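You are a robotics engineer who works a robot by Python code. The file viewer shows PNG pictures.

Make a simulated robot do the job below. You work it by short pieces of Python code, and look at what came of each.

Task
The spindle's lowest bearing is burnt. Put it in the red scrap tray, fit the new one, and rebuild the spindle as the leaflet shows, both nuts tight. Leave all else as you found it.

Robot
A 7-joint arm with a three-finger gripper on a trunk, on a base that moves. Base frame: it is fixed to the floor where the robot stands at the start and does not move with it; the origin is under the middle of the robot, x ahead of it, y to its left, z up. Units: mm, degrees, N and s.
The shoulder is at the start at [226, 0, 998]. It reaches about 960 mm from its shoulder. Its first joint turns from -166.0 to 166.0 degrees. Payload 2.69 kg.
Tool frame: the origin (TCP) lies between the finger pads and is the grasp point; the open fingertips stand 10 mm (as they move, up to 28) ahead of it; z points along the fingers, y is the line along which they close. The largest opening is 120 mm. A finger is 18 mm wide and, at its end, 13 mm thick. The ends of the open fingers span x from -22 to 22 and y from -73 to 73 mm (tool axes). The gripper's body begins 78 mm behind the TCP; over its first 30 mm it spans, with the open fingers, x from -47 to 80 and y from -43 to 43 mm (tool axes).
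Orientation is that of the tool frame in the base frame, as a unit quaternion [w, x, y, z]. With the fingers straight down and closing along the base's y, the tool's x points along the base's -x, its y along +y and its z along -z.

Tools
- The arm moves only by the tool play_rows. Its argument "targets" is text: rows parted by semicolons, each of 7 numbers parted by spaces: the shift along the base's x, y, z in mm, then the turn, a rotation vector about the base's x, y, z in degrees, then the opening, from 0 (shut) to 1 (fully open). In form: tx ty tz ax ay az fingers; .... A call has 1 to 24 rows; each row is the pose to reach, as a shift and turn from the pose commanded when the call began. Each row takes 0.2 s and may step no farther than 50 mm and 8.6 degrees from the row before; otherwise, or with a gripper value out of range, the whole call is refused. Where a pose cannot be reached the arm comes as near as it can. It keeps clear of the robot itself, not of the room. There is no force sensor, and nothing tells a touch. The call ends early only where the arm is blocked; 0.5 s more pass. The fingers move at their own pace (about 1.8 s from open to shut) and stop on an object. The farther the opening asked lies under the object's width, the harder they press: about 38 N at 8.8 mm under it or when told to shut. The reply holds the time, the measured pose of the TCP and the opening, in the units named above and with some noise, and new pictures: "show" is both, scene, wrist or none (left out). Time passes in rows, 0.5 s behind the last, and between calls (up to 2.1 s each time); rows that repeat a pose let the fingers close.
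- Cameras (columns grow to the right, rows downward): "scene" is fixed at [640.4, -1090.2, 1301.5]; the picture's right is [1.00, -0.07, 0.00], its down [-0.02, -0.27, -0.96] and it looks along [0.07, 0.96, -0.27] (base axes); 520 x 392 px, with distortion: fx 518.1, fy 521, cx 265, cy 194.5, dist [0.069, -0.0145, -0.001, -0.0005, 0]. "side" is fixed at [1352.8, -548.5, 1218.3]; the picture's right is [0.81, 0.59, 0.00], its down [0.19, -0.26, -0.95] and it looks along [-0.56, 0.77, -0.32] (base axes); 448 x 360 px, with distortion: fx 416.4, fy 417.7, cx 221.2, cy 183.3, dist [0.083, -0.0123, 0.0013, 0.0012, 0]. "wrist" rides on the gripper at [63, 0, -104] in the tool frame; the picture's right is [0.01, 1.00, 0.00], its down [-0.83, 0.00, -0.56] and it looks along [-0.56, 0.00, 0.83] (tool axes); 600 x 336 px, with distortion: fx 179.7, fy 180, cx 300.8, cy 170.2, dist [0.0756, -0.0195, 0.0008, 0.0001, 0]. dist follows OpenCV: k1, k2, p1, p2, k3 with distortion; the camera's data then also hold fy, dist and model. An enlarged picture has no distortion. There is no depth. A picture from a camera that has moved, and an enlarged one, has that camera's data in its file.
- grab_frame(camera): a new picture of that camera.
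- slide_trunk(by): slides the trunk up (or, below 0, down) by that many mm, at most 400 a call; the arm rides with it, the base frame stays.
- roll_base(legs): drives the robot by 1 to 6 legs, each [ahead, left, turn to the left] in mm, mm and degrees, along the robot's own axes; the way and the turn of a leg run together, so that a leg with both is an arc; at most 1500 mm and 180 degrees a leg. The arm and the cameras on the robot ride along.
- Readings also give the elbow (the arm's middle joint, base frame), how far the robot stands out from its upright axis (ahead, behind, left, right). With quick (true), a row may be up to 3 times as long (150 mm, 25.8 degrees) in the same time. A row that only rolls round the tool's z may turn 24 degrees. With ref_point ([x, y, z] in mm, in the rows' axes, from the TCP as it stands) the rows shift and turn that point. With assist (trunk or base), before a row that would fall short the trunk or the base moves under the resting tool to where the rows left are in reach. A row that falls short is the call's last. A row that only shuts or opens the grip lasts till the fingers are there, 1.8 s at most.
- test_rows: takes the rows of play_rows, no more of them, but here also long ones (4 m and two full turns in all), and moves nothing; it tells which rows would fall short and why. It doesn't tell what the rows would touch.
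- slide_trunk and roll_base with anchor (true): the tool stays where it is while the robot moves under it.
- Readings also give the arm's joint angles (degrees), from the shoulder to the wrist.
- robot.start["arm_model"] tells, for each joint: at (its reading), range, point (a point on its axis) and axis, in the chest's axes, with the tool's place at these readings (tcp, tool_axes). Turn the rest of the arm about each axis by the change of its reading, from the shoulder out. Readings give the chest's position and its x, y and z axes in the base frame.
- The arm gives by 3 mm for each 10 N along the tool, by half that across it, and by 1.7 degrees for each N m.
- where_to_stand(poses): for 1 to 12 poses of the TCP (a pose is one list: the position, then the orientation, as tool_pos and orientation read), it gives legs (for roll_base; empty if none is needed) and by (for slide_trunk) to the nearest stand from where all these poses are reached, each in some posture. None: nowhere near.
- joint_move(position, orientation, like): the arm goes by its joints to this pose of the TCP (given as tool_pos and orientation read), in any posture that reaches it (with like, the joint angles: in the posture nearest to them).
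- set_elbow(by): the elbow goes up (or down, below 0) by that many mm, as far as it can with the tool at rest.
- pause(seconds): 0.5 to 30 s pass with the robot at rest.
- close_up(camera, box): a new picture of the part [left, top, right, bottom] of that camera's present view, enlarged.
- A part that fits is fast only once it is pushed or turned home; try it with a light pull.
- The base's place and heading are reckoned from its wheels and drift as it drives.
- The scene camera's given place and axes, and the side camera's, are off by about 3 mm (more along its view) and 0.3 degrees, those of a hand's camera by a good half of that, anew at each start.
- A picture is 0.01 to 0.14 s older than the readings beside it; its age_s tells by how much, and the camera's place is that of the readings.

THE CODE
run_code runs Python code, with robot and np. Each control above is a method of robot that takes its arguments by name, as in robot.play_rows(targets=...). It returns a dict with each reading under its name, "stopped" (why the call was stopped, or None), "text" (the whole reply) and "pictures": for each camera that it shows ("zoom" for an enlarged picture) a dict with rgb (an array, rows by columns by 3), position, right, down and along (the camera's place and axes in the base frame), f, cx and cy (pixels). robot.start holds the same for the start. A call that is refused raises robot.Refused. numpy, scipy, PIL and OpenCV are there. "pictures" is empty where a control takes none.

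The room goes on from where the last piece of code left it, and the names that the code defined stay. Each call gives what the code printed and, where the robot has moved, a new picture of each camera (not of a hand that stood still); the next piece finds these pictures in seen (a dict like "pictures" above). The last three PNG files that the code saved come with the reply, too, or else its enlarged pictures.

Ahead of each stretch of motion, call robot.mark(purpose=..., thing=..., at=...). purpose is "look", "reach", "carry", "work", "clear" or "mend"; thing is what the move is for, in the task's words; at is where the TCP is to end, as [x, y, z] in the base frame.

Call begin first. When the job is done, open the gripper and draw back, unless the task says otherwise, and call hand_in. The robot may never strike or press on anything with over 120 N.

Request:
begin()

```text
The code runs in /workdir/runs/start0.
time_s: 0.0
tool_pos: [337.8, 341.0, 1080.0]
orientation: [0.0, 0.0, 1.0, 0.0]
finger_gap: 119.9
joint angles: [-6.6, 117.7, -57.1, 108.2, -51.5, 108.2, -50.5]
elbow: [530.4, 64.7, 1184.3]
trunk travel left (down, up): [-575.0, 38.0]
robot x, y, heading: [2.0, -0.7, -0.0]
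stands out: [607.0, 306.0, 423.0, 306.0]
chest position: [124.2, 0.0, 997.4]
chest axes: [[1.0, 0.0, 0.0], [0.0, 1.0, 0.0], [0.0, 0.0, 1.0]]
at 0 s; pictures: scene, wrist, side
```

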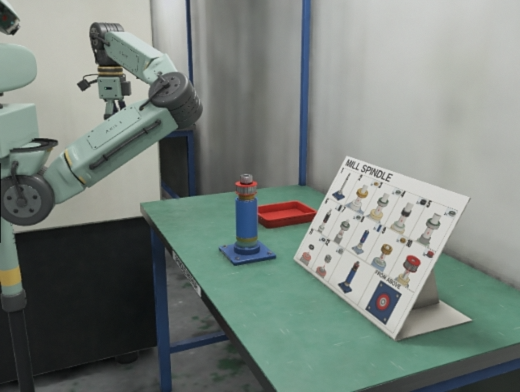

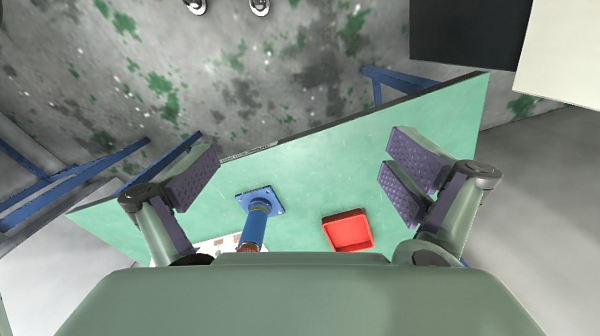

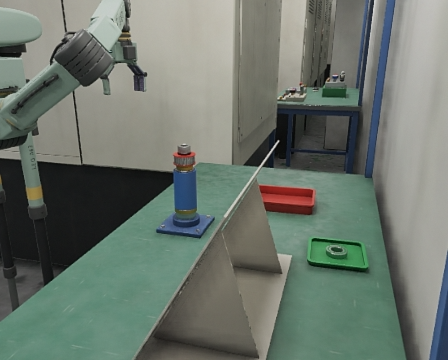

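```python
from PIL import Image
print(robot.start.keys())
for k,v in robot.start.items():
    if k not in('pictures',): print(k, v)
def save(p,name,scale=1):
    im=Image.fromarray(p['rgb'])
    if scale!=1: im=im.resize((im.width*scale,im.height*scale),Image.LANCZOS)
    im.save(name)
r=robot.close_up(camera='scene',box=[285,145,480,345]); z=r['pictures']['zoom']; print({k:(v if k!='rgb' else v.shape) for k,v in z.items()}); save(z,'a.png')
r=robot.close_up(camera='scene',box=[200,165,300,275]); save(r['pictures']['zoom'],'b.png')
r=robot.close_up(camera='side',box=[140,135,230,245]); save(r['pictures']['zoom'],'c.png')
```

```text
dict_keys(['stopped', 'text', 'time_s', 'tool_pos', 'orientation', 'finger_gap', 'joint angles', 'elbow', 'trunk travel left (down, up)', 'robot x, y, heading', 'stands out', 'chest position', 'chest axes', 'pictures', 'arm_model'])
stopped None
text time_s: 0.0
tool_pos: [337.8, 341.0, 1080.0]
orientation: [0.0, 0.0, 1.0, 0.0]
finger_gap: 119.9
joint angles: [-6.6, 117.7, -57.1, 108.2, -51.5, 108.2, -50.5]
elbow: [530.4, 64.7, 1184.3]
trunk travel left (down, up): [-575.0, 38.0]
robot x, y, heading: [2.0, -0.7, -0.0]
stands out: [607.0, 306.0, 423.0, 306.0]
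chest position: [124.2, 0.0, 997.4]
chest axes: [[1.0, 0.0, 0.0], [0.0, 1.0, 0.0], [0.0, 0.0, 1.0]]
time_s 0.0
tool_pos [337.8, 341.0, 1080.0]
orientation [0.0, 0.0, 1.0, 0.0]
finger_gap 119.9
joint angles [-6.6, 117.7, -57.1, 108.2, -51.5, 108.2, -50.5]
elbow [530.4, 64.7, 1184.3]
trunk travel left (down, up) [-575.0, 38.0]
robot x, y, heading [2.0, -0.7, -0.0]
stands out [607.0, 306.0, 423.0, 306.0]
chest position [124.2, 0.0, 997.4]
chest axes [[1.0, 0.0, 0.0], [0.0, 1.0, 0.0], [0.0, 0.0, 1.0]]
arm_model {'at': [-6.64, 117.69, -57.1, 108.19, -51.47, 108.15, -50.46], 'range': [[-164.0, 164.0], [-66.0, 124.0], [-147.0, 147.0], [2.0, 147.0], [-164.0, 164.0], [-115.0, 115.0], [-172.0, 172.0]], 'point': [[100.0, 0.0, 100.0], [100.0, 0.0, 0.0], [195.0, 11.1, 50.2], [404.4, 65.3, 184.3], [360.3, 162.0, 241.1], [212.2, 341.3, 317.4], [212.1, 341.3, 247.4]], 'axis': [[0.0, 0.0, -1.0], [0.1157, -0.9933, 0.0], [0.8795, 0.1024, 0.4647], [-0.3247, -0.5846, 0.7435], [-0.6051, 0.7326, 0.3118], [-0.7709, -0.6369, 0.0004], [-0.0005, 0.0, -1.0]], 'slides': [False, False, False, False, False, False, False], 'tcp': [212.1, 341.3, 82.0], 'tool_axes': [[-1.0, -0.0004, 0.0005], [-0.0004, 1.0, 0.0], [-0.0005, 0.0, -1.0]]}
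{'position': array([  640.4, -1090.2,  1301.5]), 'right': array([ 0.9976, -0.0688,  0.    ]), 'down': array([-0.0188, -0.2733, -0.9617]), 'along': array([ 0.0662,  0.9595, -0.2739]), 'f': 1024.0, 'cx': 30.0, 'cy': 97.2, 'age_s': 0.107, 'rgb': (392, 520, 3)}
at 0 s; pictures: a.png, b.png, c.png
```

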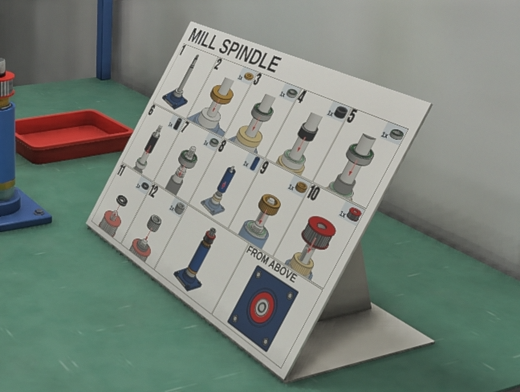

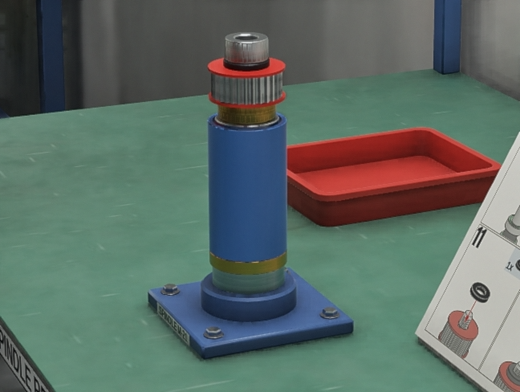

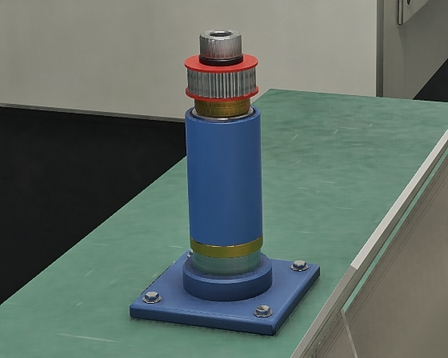

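```python
import cv2, pickle
def cam_of(p): return {k:(np.array(v) if k!='rgb' else v) for k,v in p.items()}
def zoom(cam,box):
    return robot.close_up(camera=cam,box=[float(b) for b in box])['pictures']['zoom']
def ray(p,u,v):
    if 'dist' in p and p.get('dist') is not None:
        K=np.array([[p['f'],0,p['cx']],[0,p.get('fy',p['f']),p['cy']],[0,0,1.]])
        x,y=cv2.undistortPoints(np.array([[[u,v]]],float),K,np.array(p['dist'],float))[0,0]
    else:
        x=(u-p['cx'])/p['f']; y=(v-p['cy'])/p.get('fy',p['f'])
    d=np.array(p['along'])+x*np.array(p['right'])+y*np.array(p['down'])
    return np.array(p['position'],float), d/np.linalg.norm(d)
def proj(p,P):
    P=np.atleast_2d(np.array(P,float))-np.array(p['position'])
    Q=np.stack([P@np.array(p['right']),P@np.array(p['down']),P@np.array(p['along'])],1)
    K=np.array([[p['f'],0,p['cx']],[0,p.get('fy',p['f']),p['cy']],[0,0,1.]])
    d=np.array(p['dist'],float) if p.get('dist') is not None else np.zeros(5)
    return cv2.projectPoints(Q.reshape(-1,1,3),np.zeros(3),np.zeros(3),K,d)[0].reshape(-1,2)
def tri(*rs):
    A=np.zeros((3,3));b=np.zeros(3)
    for o,d in rs:
        M=np.eye(3)-np.outer(d,d);A+=M;b+=M@o
    X=np.linalg.solve(A,b)
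    return X,[float(np.linalg.norm(np.cross(X-o,d))) for o,d in rs]
def onz(p,u,v,z):
    o,d=ray(p,u,v); return o+d*(z-o[2])/d[2]
for k,p in robot.start['pictures'].items(): print(k,{a:b for a,b in p.items() if a!='rgb'})
z1=zoom('scene',[320,160,405,224]);z2=zoom('scene',[385,185,470,249]);z3=zoom('scene',[295,205,380,269])
save(z1,'a.png',2);save(z2,'b.png',2);save(z3,'c.png',2)
```

```text
scene {'position': array([  640.4, -1090.2,  1301.5]), 'right': array([ 0.9976, -0.0688,  0.    ]), 'down': array([-0.0188, -0.2733, -0.9617]), 'along': array([ 0.0662,  0.9595, -0.2739]), 'f': 518.1, 'cx': 265.0, 'cy': 194.5, 'fy': 521.0, 'dist': array([ 0.069 , -0.0145, -0.001 , -0.0005,  0.    ]), 'model': 'radial', 'age_s': 0.107}
wrist {'position': array([ 274.7,  341.9, 1182.7]), 'right': array([-6.3e-03,  1.0e+00,  6.0e-04]), 'down': array([0.8307, 0.0048, 0.5566]), 'along': array([ 0.5566,  0.0039, -0.8307]), 'f': 179.7, 'cx': 300.8, 'cy': 170.2, 'fy': 180.0, 'dist': array([ 0.0756, -0.0195,  0.0008,  0.0001,  0.    ]), 'model': 'radial', 'age_s': 0.087}
side {'position': array([1352.8, -548.5, 1218.3]), 'right': array([0.8079, 0.5893, 0.    ]), 'down': array([ 0.1861, -0.2552, -0.9488]), 'along': array([-0.5591,  0.7666, -0.3158]), 'f': 416.4, 'cx': 221.2, 'cy': 183.3, 'fy': 417.7, 'dist': array([ 0.083 , -0.0123,  0.0013,  0.0012,  0.    ]), 'model': 'radial', 'age_s': 0.088}
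at 0 s; pictures: a.png, b.png, c.png
```

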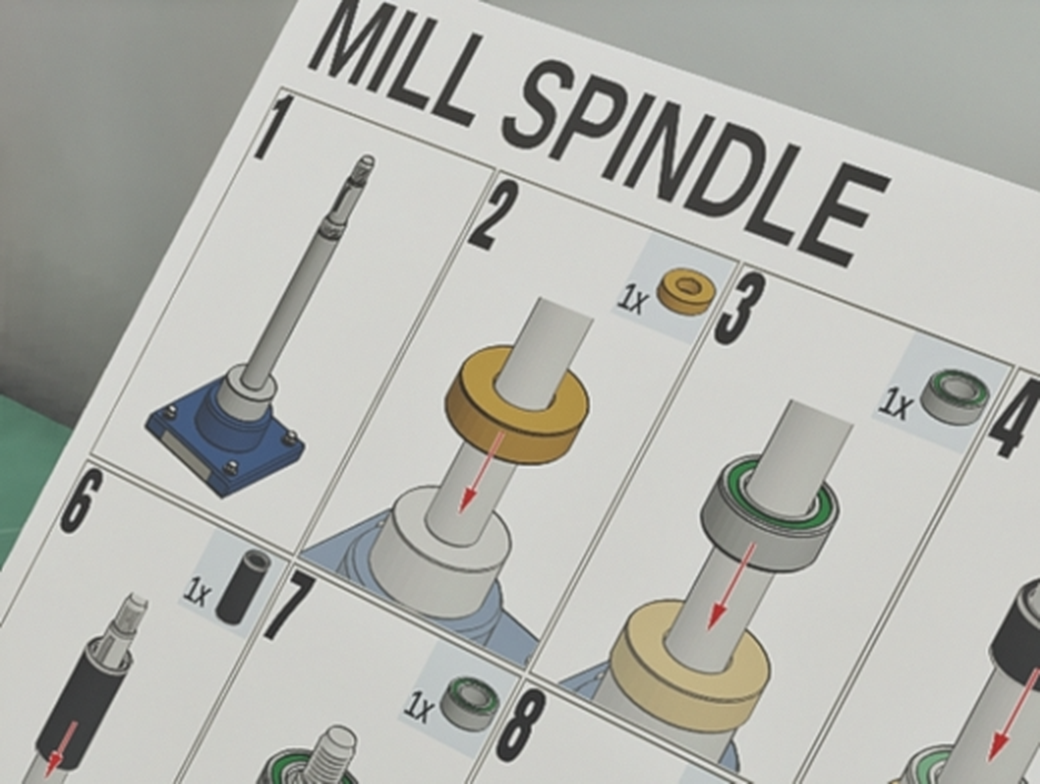

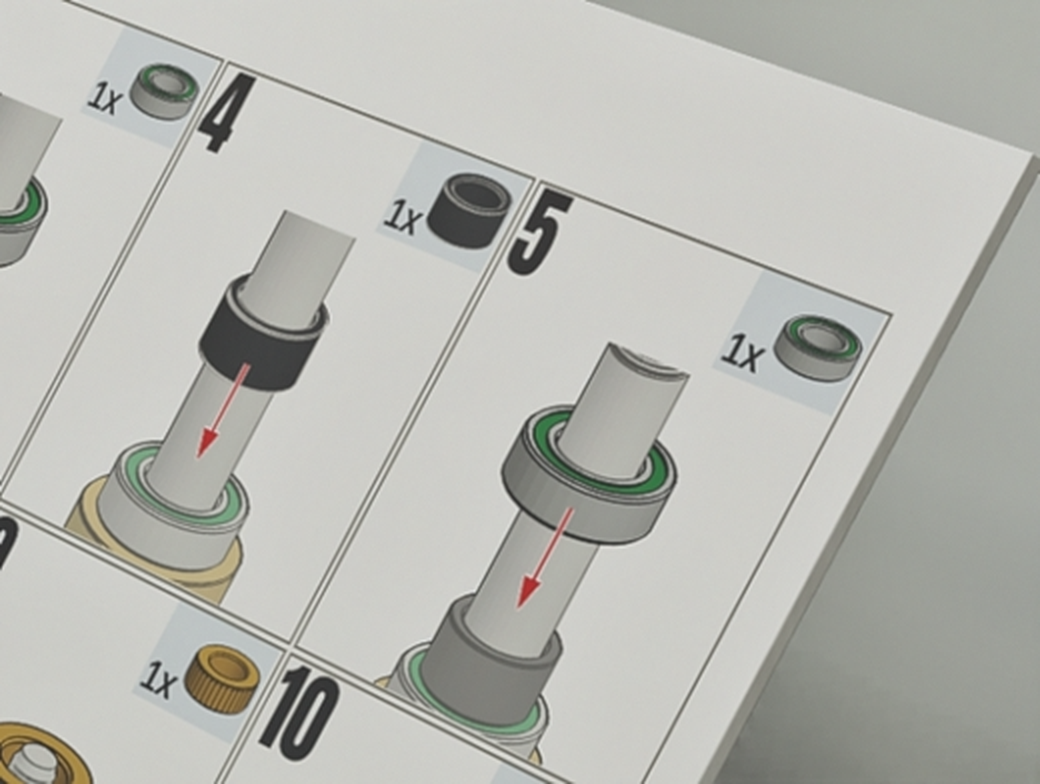

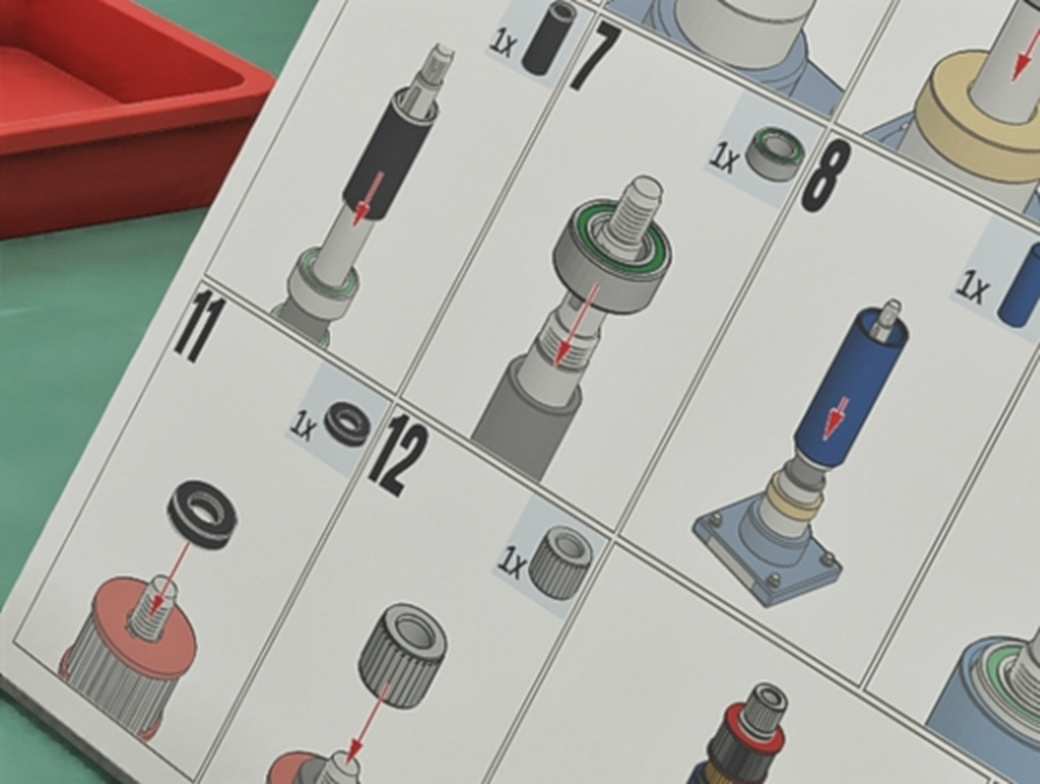

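```python
z1=zoom('scene',[365,230,450,294]);z2=zoom('scene',[330,255,415,335]);z3=zoom('scene',[203,165,288,229])
save(z1,'a.png',2);save(z2,'b.png',2);save(z3,'c.png',2)
```

```text
at 0 s; pictures: a.png, b.png, c.png
```

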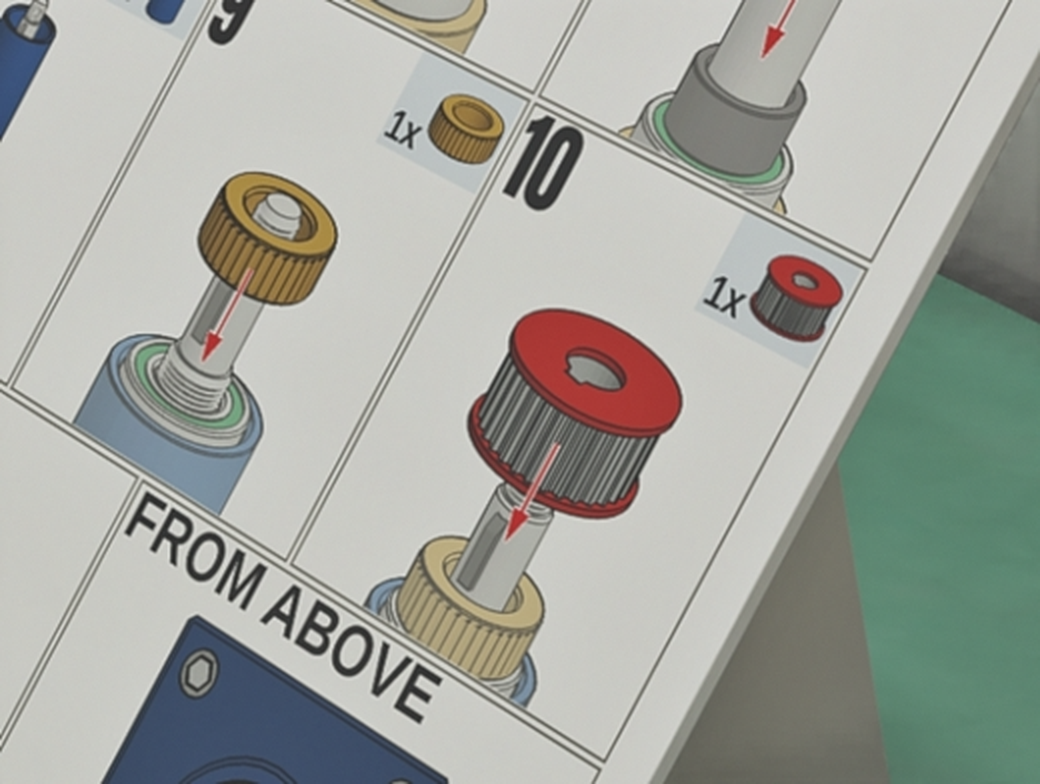

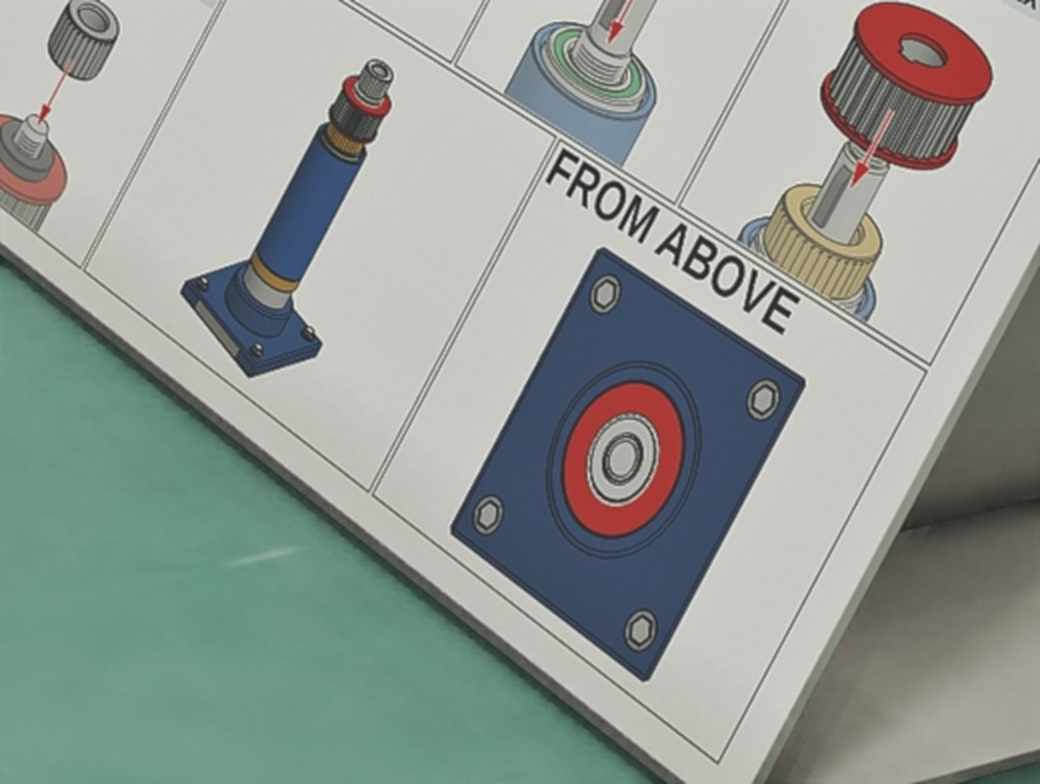

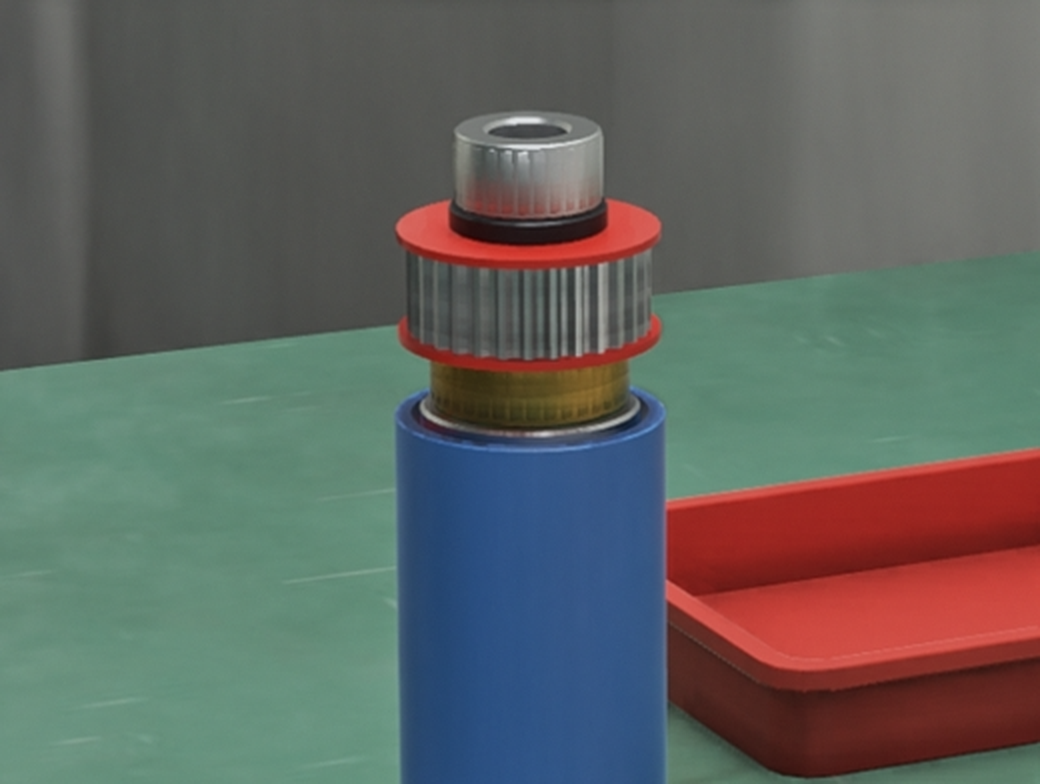

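```python
ZS_top=z3
ZS_bot=zoom('scene',[203,210,288,274])
ZD_top=zoom('side',[147,137,221,197])
ZD_bot=zoom('side',[147,185,221,245])
save(ZS_bot,'a.png',2);save(ZD_top,'b.png',2);save(ZD_bot,'c.png',2)
for z in (ZS_top,ZS_bot,ZD_top,ZD_bot): print(z['f'],z['cx'],z['cy'],z['rgb'].shape,z['along'])
```

```text
3174.2 379.1 180.5 (392, 520, 3) [ 0.0662  0.9595 -0.2739]
3174.2 379.1 -93.3 (392, 520, 3) [ 0.0662  0.9595 -0.2739]
2495.4 446.3 276.3 (358, 448, 3) [-0.5591  0.7666 -0.3158]
2502.2 446.9 -10.3 (358, 448, 3) [-0.5591  0.7666 -0.3158]
at 0 s; pictures: a.png, b.png, c.png
```

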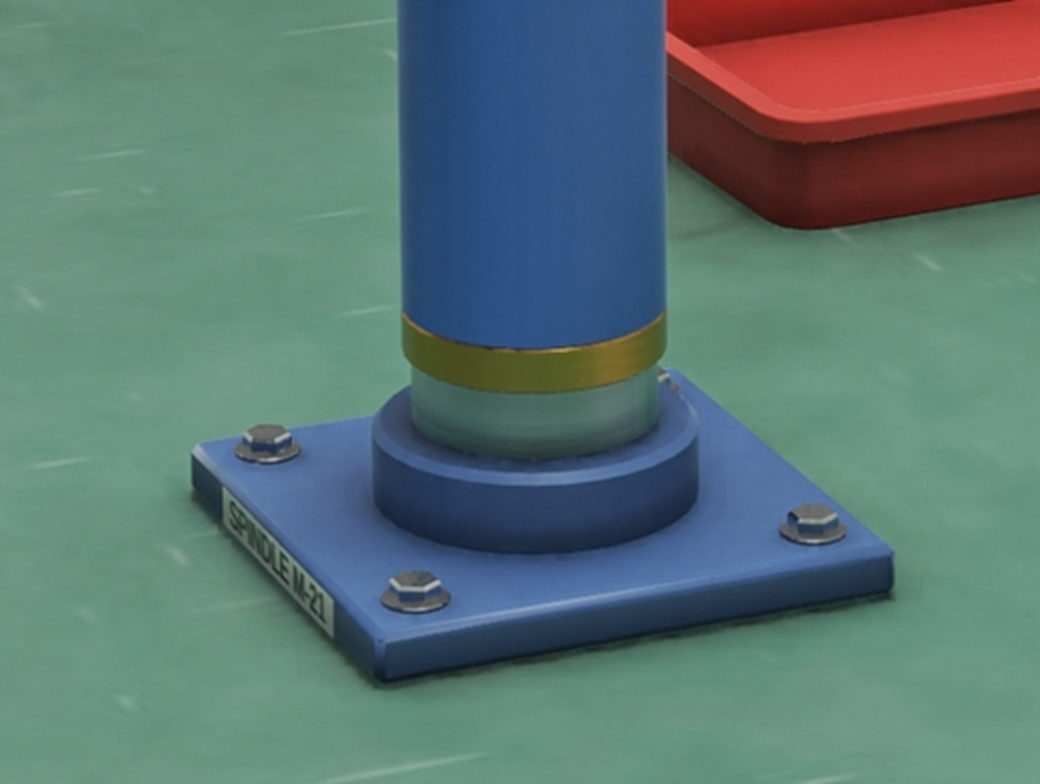

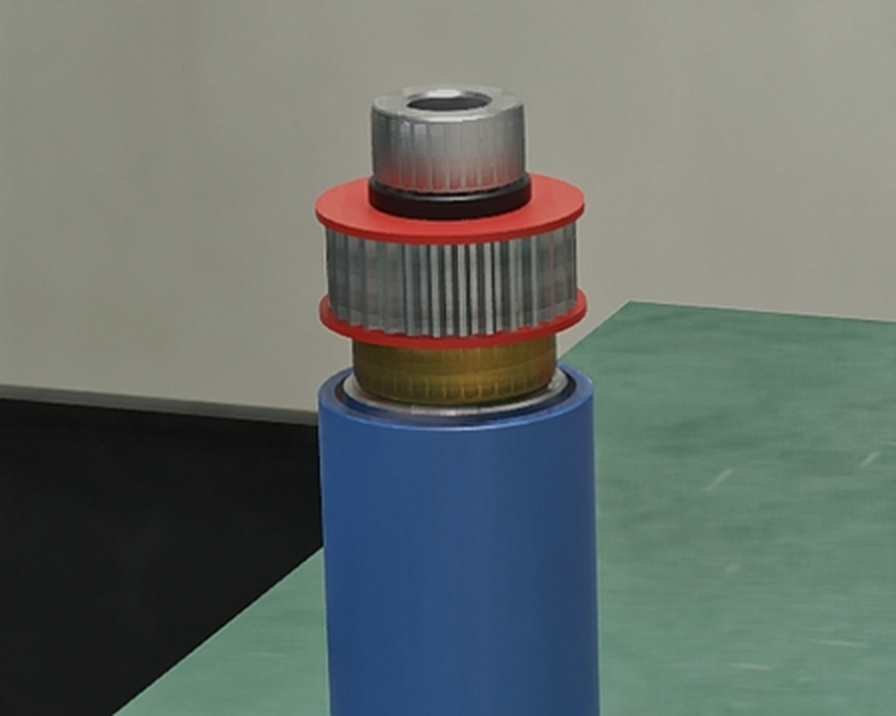

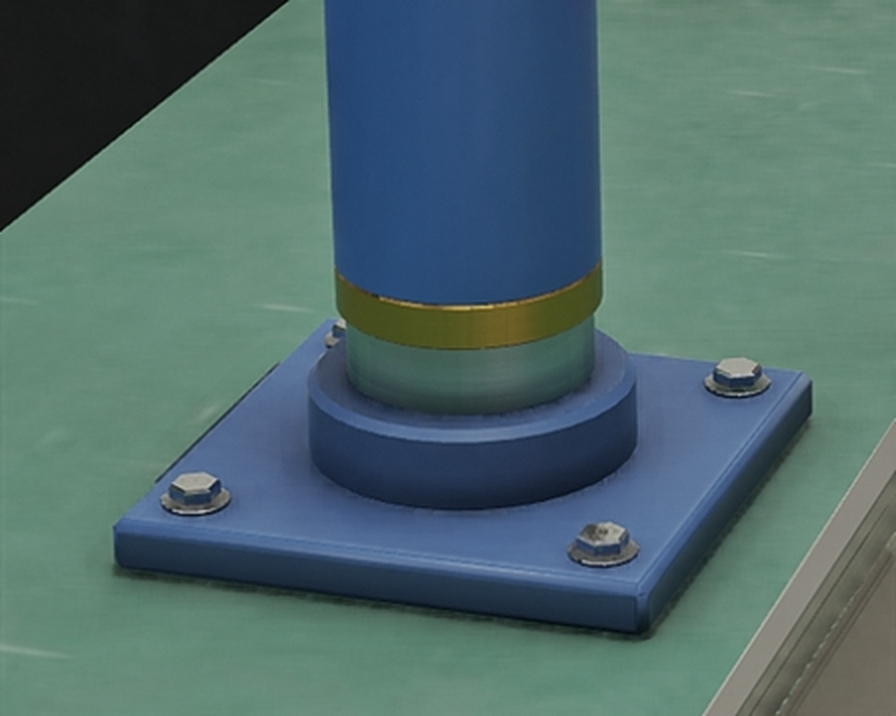

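```python
np.set_printoptions(precision=1,suppress=True,linewidth=150)
def R2(p,U,V,s=2): return ray(p,(U+.5)/s-.5,(V+.5)/s-.5)
print('top',tri(R2(ZS_top,529,130),R2(ZD_top,448,104)))
print('flange top',tri(R2(ZS_top,529.5,228),R2(ZD_top,450.5,205)))
print('housing top',tri(R2(ZS_top,531,416),R2(ZD_top,456,394)))
print('bolt A',tri(R2(ZS_bot,416,580),R2(ZD_bot,196,482)))
print('bolt B',tri(R2(ZS_bot,813,513),R2(ZD_bot,603,532)))
print('corner A bottom',tri(R2(ZS_bot,381,681),R2(ZD_bot,116,568)))
print('corner B bottom',tri(R2(ZS_bot,893,592),R2(ZD_bot,645,634)))
print('brass top',tri(R2(ZS_bot,534.5,310),R2(ZD_bot,469,262)))
S0=robot.start['pictures']['scene'];D0=robot.start['pictures']['side'];W0=robot.start['pictures']['wrist']
ZD_g=zoom('side',[300,222,374,282]); save(ZD_g,'a.png',2)
ZD_r=zoom('side',[250,170,324,230]); save(ZD_r,'b.png',2)
ZS_r=zoom('scene',[245,180,330,244]); save(ZS_r,'c.png',2)
```

```text
top (array([681.8, 214.9, 980.2]), [0.5703054688579369, 0.5703054688578884])
flange top (array([681.7, 214.9, 958.7]), [0.6569771663967775, 0.656977166396644])
housing top (array([681.6, 215. , 917.3]), [0.4417186823964644, 0.44171868239614415])
bolt A (array([653.9, 156.4, 778.7]), [0.1811502360160417, 0.18115023601605745])
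bolt B (array([740.4, 187.9, 778.7]), [0.13682965222448032, 0.13682965222478122])
corner A bottom (array([646.2, 139.1, 763.2]), [0.4116630513947183, 0.41166305139465376])
corner B bottom (array([757.3, 180.5, 762.9]), [0.11651279722877592, 0.11651279722877246])
brass top (array([681.4, 215.3, 816.8]), [0.200365615942791, 0.20036561594271599])
at 0 s; pictures: a.png, b.png, c.png
```

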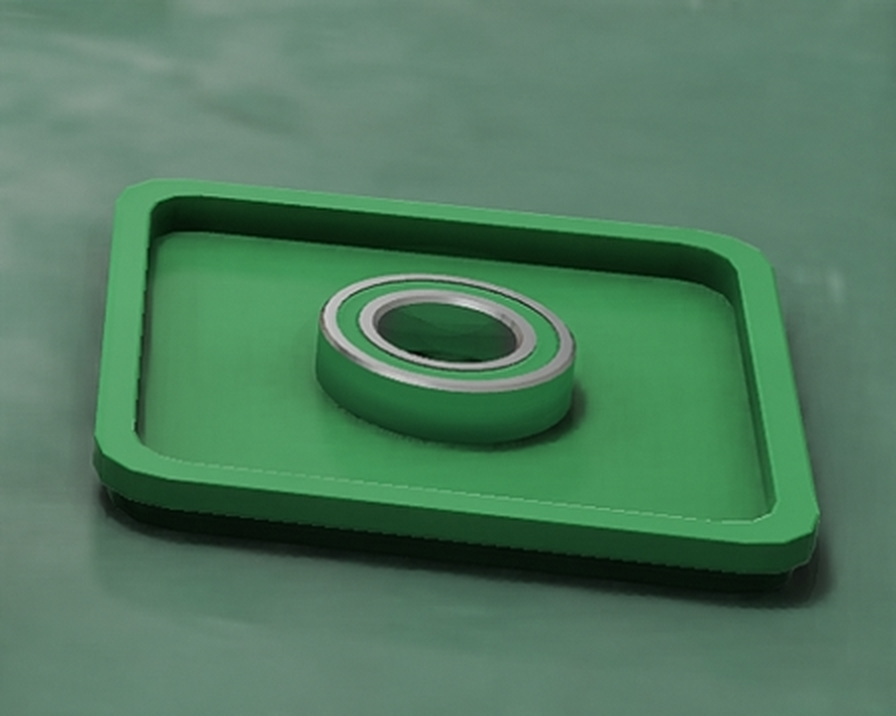

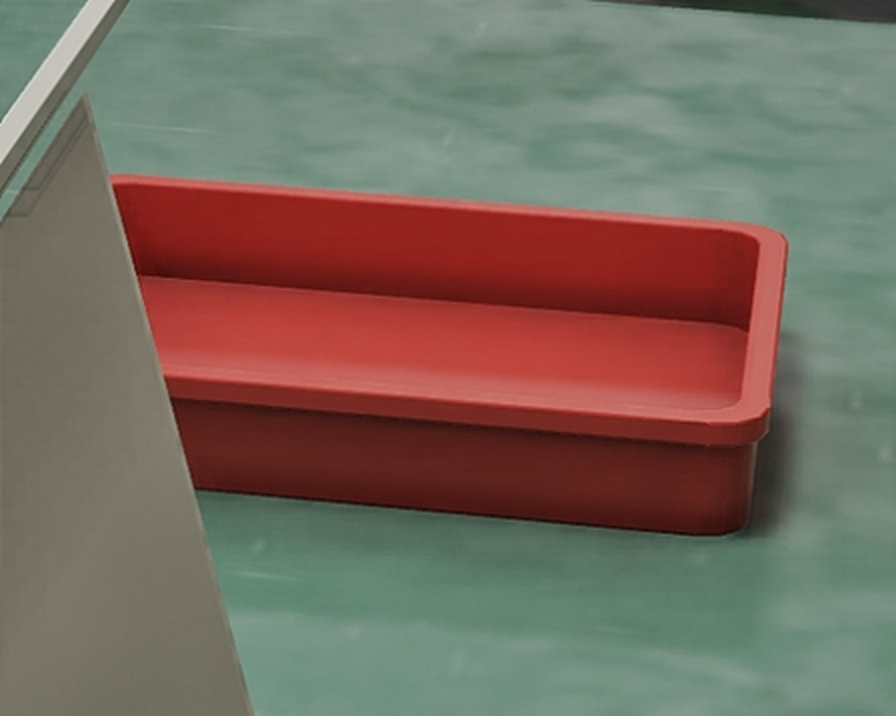

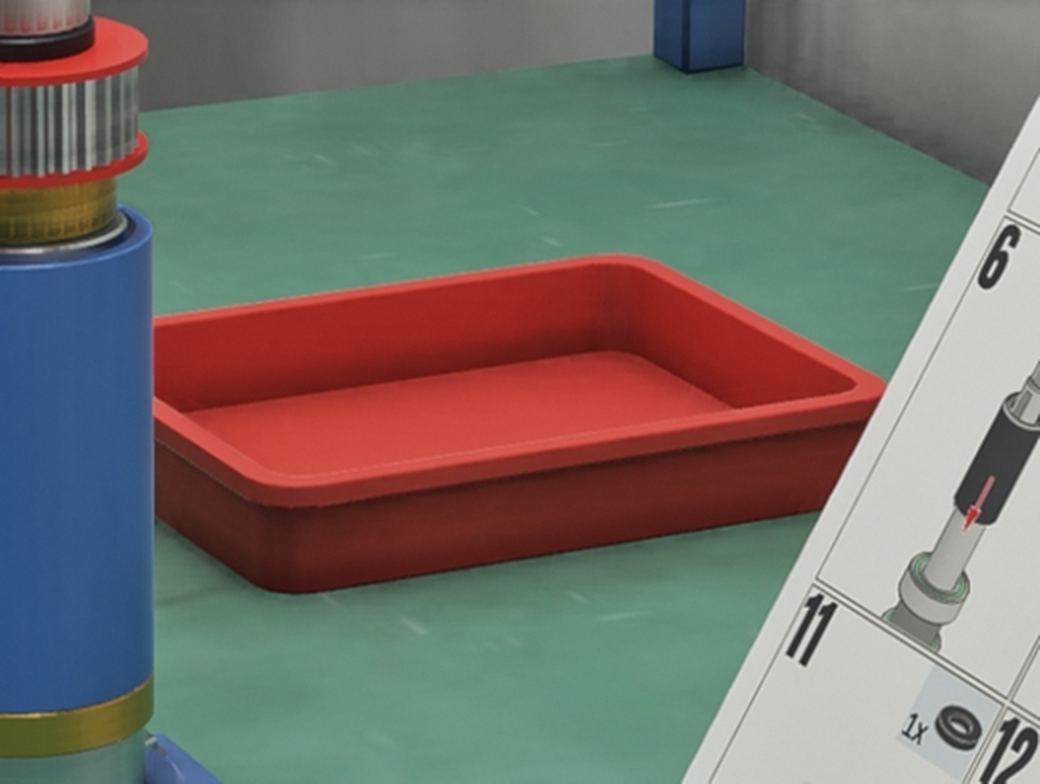

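```python
ZT=763
def topview(p,z=ZT,x0=350,x1=1350,y0=-450,y1=900,s=1.5):
    xs=np.arange(x1,x0,-s);ys=np.arange(y1,y0,-s)
    X,Y=np.meshgrid(xs,ys,indexing='ij')
    P=np.stack([X.ravel(),Y.ravel(),np.full(X.size,z)],1)
    uv=proj(p,P).astype(np.float32)
    im=cv2.remap(p['rgb'],uv[:,0].reshape(X.shape),uv[:,1].reshape(X.shape),cv2.INTER_CUBIC)
    im=im.copy()
    for x in range(400,x1,100):
        r=int((x1-x)/s);cv2.line(im,(0,r),(im.shape[1],r),(255,255,0),1);cv2.putText(im,str(x),(0,r-2),0,.4,(255,255,255))
    for y in range(-400,y1,100):
        c=int((y1-y)/s);cv2.line(im,(c,0),(c,im.shape[0]),(255,255,0),1);cv2.putText(im,str(y),(c+2,12),0,.4,(255,255,255))
    return im
Image.fromarray(topview(S0)).save('a.png');Image.fromarray(topview(D0)).save('b.png');Image.fromarray(topview(W0)).save('c.png')
def Z2(p,U,V,z,s=2): return onz(p,(U+.5)/s-.5,(V+.5)/s-.5,z)
for z in (775,778,780): print('new bearing',z,Z2(ZD_g,448,329,z), np.linalg.norm(Z2(ZD_g,319,326,z)-Z2(ZD_g,577,343,z)))
print('red far right',tri(R2(ZS_r,625,258),R2(ZD_r,775,230)))
print('red near right',tri(R2(ZS_r,885,385),R2(ZD_r,760,415)))
print('leaflet top corners',tri(ray(S0,346.3,155.5),ray(D0,279,141)))
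```

```text
new bearing 775 [1059.1  299.3  775. ] 47.64499437081742
new bearing 778 [1061.1  293.5  778. ] 47.322560391317204
new bearing 780 [1062.4  289.7  780. ] 47.107604404983555
red far right (array([864.8, 610. , 791.4]), [0.45851716648697133, 0.4585171664868657])
red near right (array([917.6, 483.9, 792.4]), [0.05040124099483662, 0.0504012409950701])
leaflet top corners (array([ 943.2,  219.8, 1026.6]), [1.642613373194571, 1.6426133731943227])
at 0 s; pictures: a.png, b.png, c.png
```

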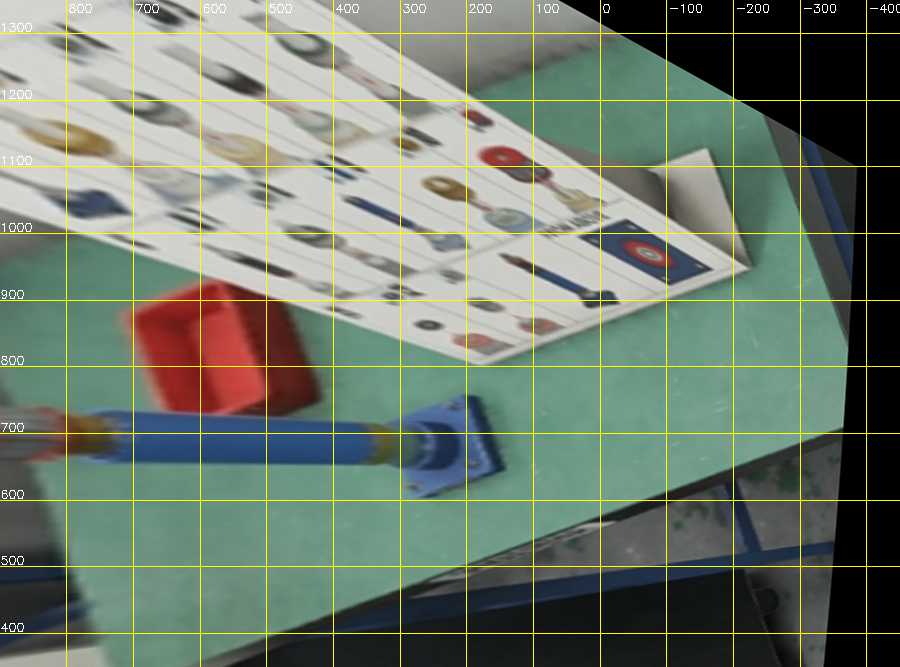

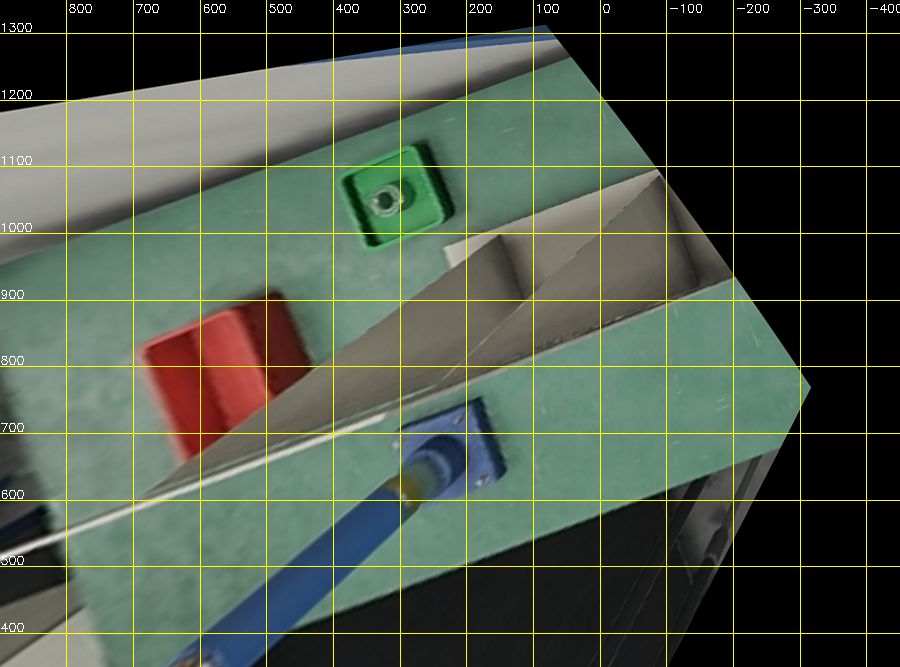

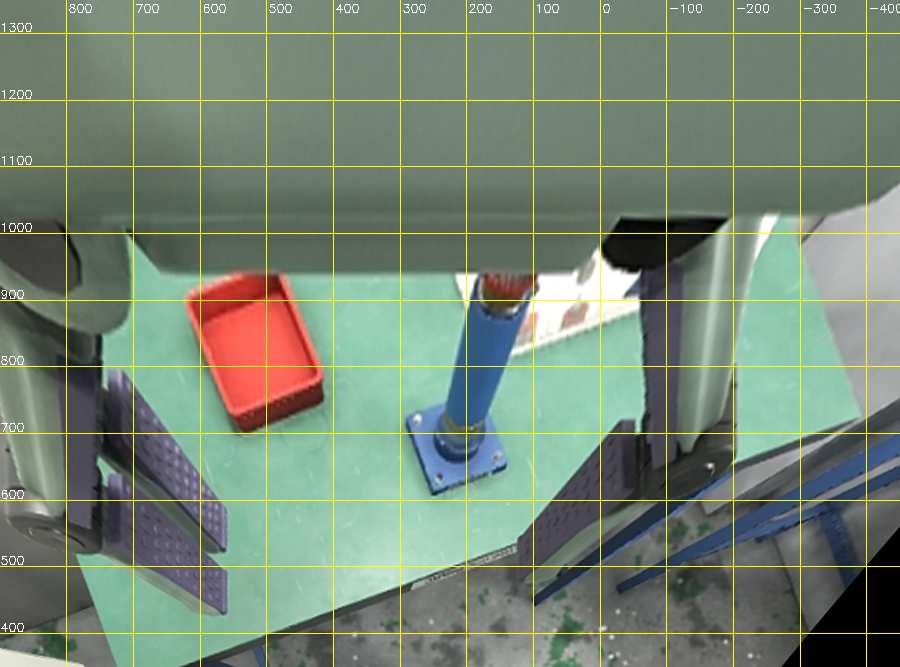

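```python
G1=zoom('scene',[68,62,153,126]); G2=zoom('side',[85,35,165,100])
def draw_grid(p,pts,s=2,col=(255,0,0)):
    im=cv2.resize(p['rgb'],None,fx=s,fy=s,interpolation=cv2.INTER_CUBIC)
    for u,v in proj(p,pts):
        cv2.circle(im,(int(round(((u+.5)*s-.5)*8)),int(round(((v+.5)*s-.5)*8))),12,col,-1,cv2.LINE_AA,3)
    return im
T=np.array([337.8,341,1080])
def tl(x,y,z): return T+np.array([-x,y,-z])
pts=[tl(0,0,0),tl(-9,-60,10),tl(9,-60,10),tl(-22,60,10),tl(22,60,10),tl(-4,60,10),tl(4,60,10),tl(-47,0,-78),tl(80,0,-78),tl(-47,0,-108),tl(80,0,-108),tl(63,0,-104)]
Image.fromarray(draw_grid(G1,pts)).save('a.png');Image.fromarray(draw_grid(G2,pts)).save('b.png')
# rectified leaflet
L=zoom('scene',[285,145,480,345])
BL=Z2(L,86,224,ZT,1);BR=Z2(L,283,381,ZT,1);print(BL,BR)
e1=(BR-BL)/np.linalg.norm(BR-BL);TL=np.array([943.2,219.8,1026.6]);e2=TL-BL;e2-=e1*(e2@e1);H=np.linalg.norm(e2);e2/=H;Wd=np.linalg.norm(BR-BL);print(Wd,H)
s=0.3
A,B=np.meshgrid(np.arange(0,Wd,s),np.arange(H,0,-s))
P=BL+A[...,None]*e1+B[...,None]*e2
out=np.zeros(A.shape+(3,),np.uint8)
for l in range(285,480,70):
    for t in range(145,345,52):
        z=zoom('scene',[l,t,l+85,t+64]);uv=proj(z,P.reshape(-1,3)).astype(np.float32).reshape(A.shape+(2,))
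        m=(uv[...,0]>2)&(uv[...,0]<517)&(uv[...,1]>2)&(uv[...,1]<389)
        out[m]=cv2.remap(z['rgb'],uv[...,0],uv[...,1],cv2.INTER_CUBIC)[m]
Image.fromarray(out).save('c.png');LEAF=out
for u,v in[(25,385),(155,350),(160,345)]: print('floor',onz(S0,u,v,0))
```

```text
[802.7 173.1 763. ] [ 946.8 -226.5  763. ]
424.7823816246574 302.3283331651835
floor [-186.3  788.2    0. ]
floor [292.5 990.4   0. ]
floor [ 309.5 1029.     0. ]
at 0 s; pictures: a.png, b.png, c.png
```

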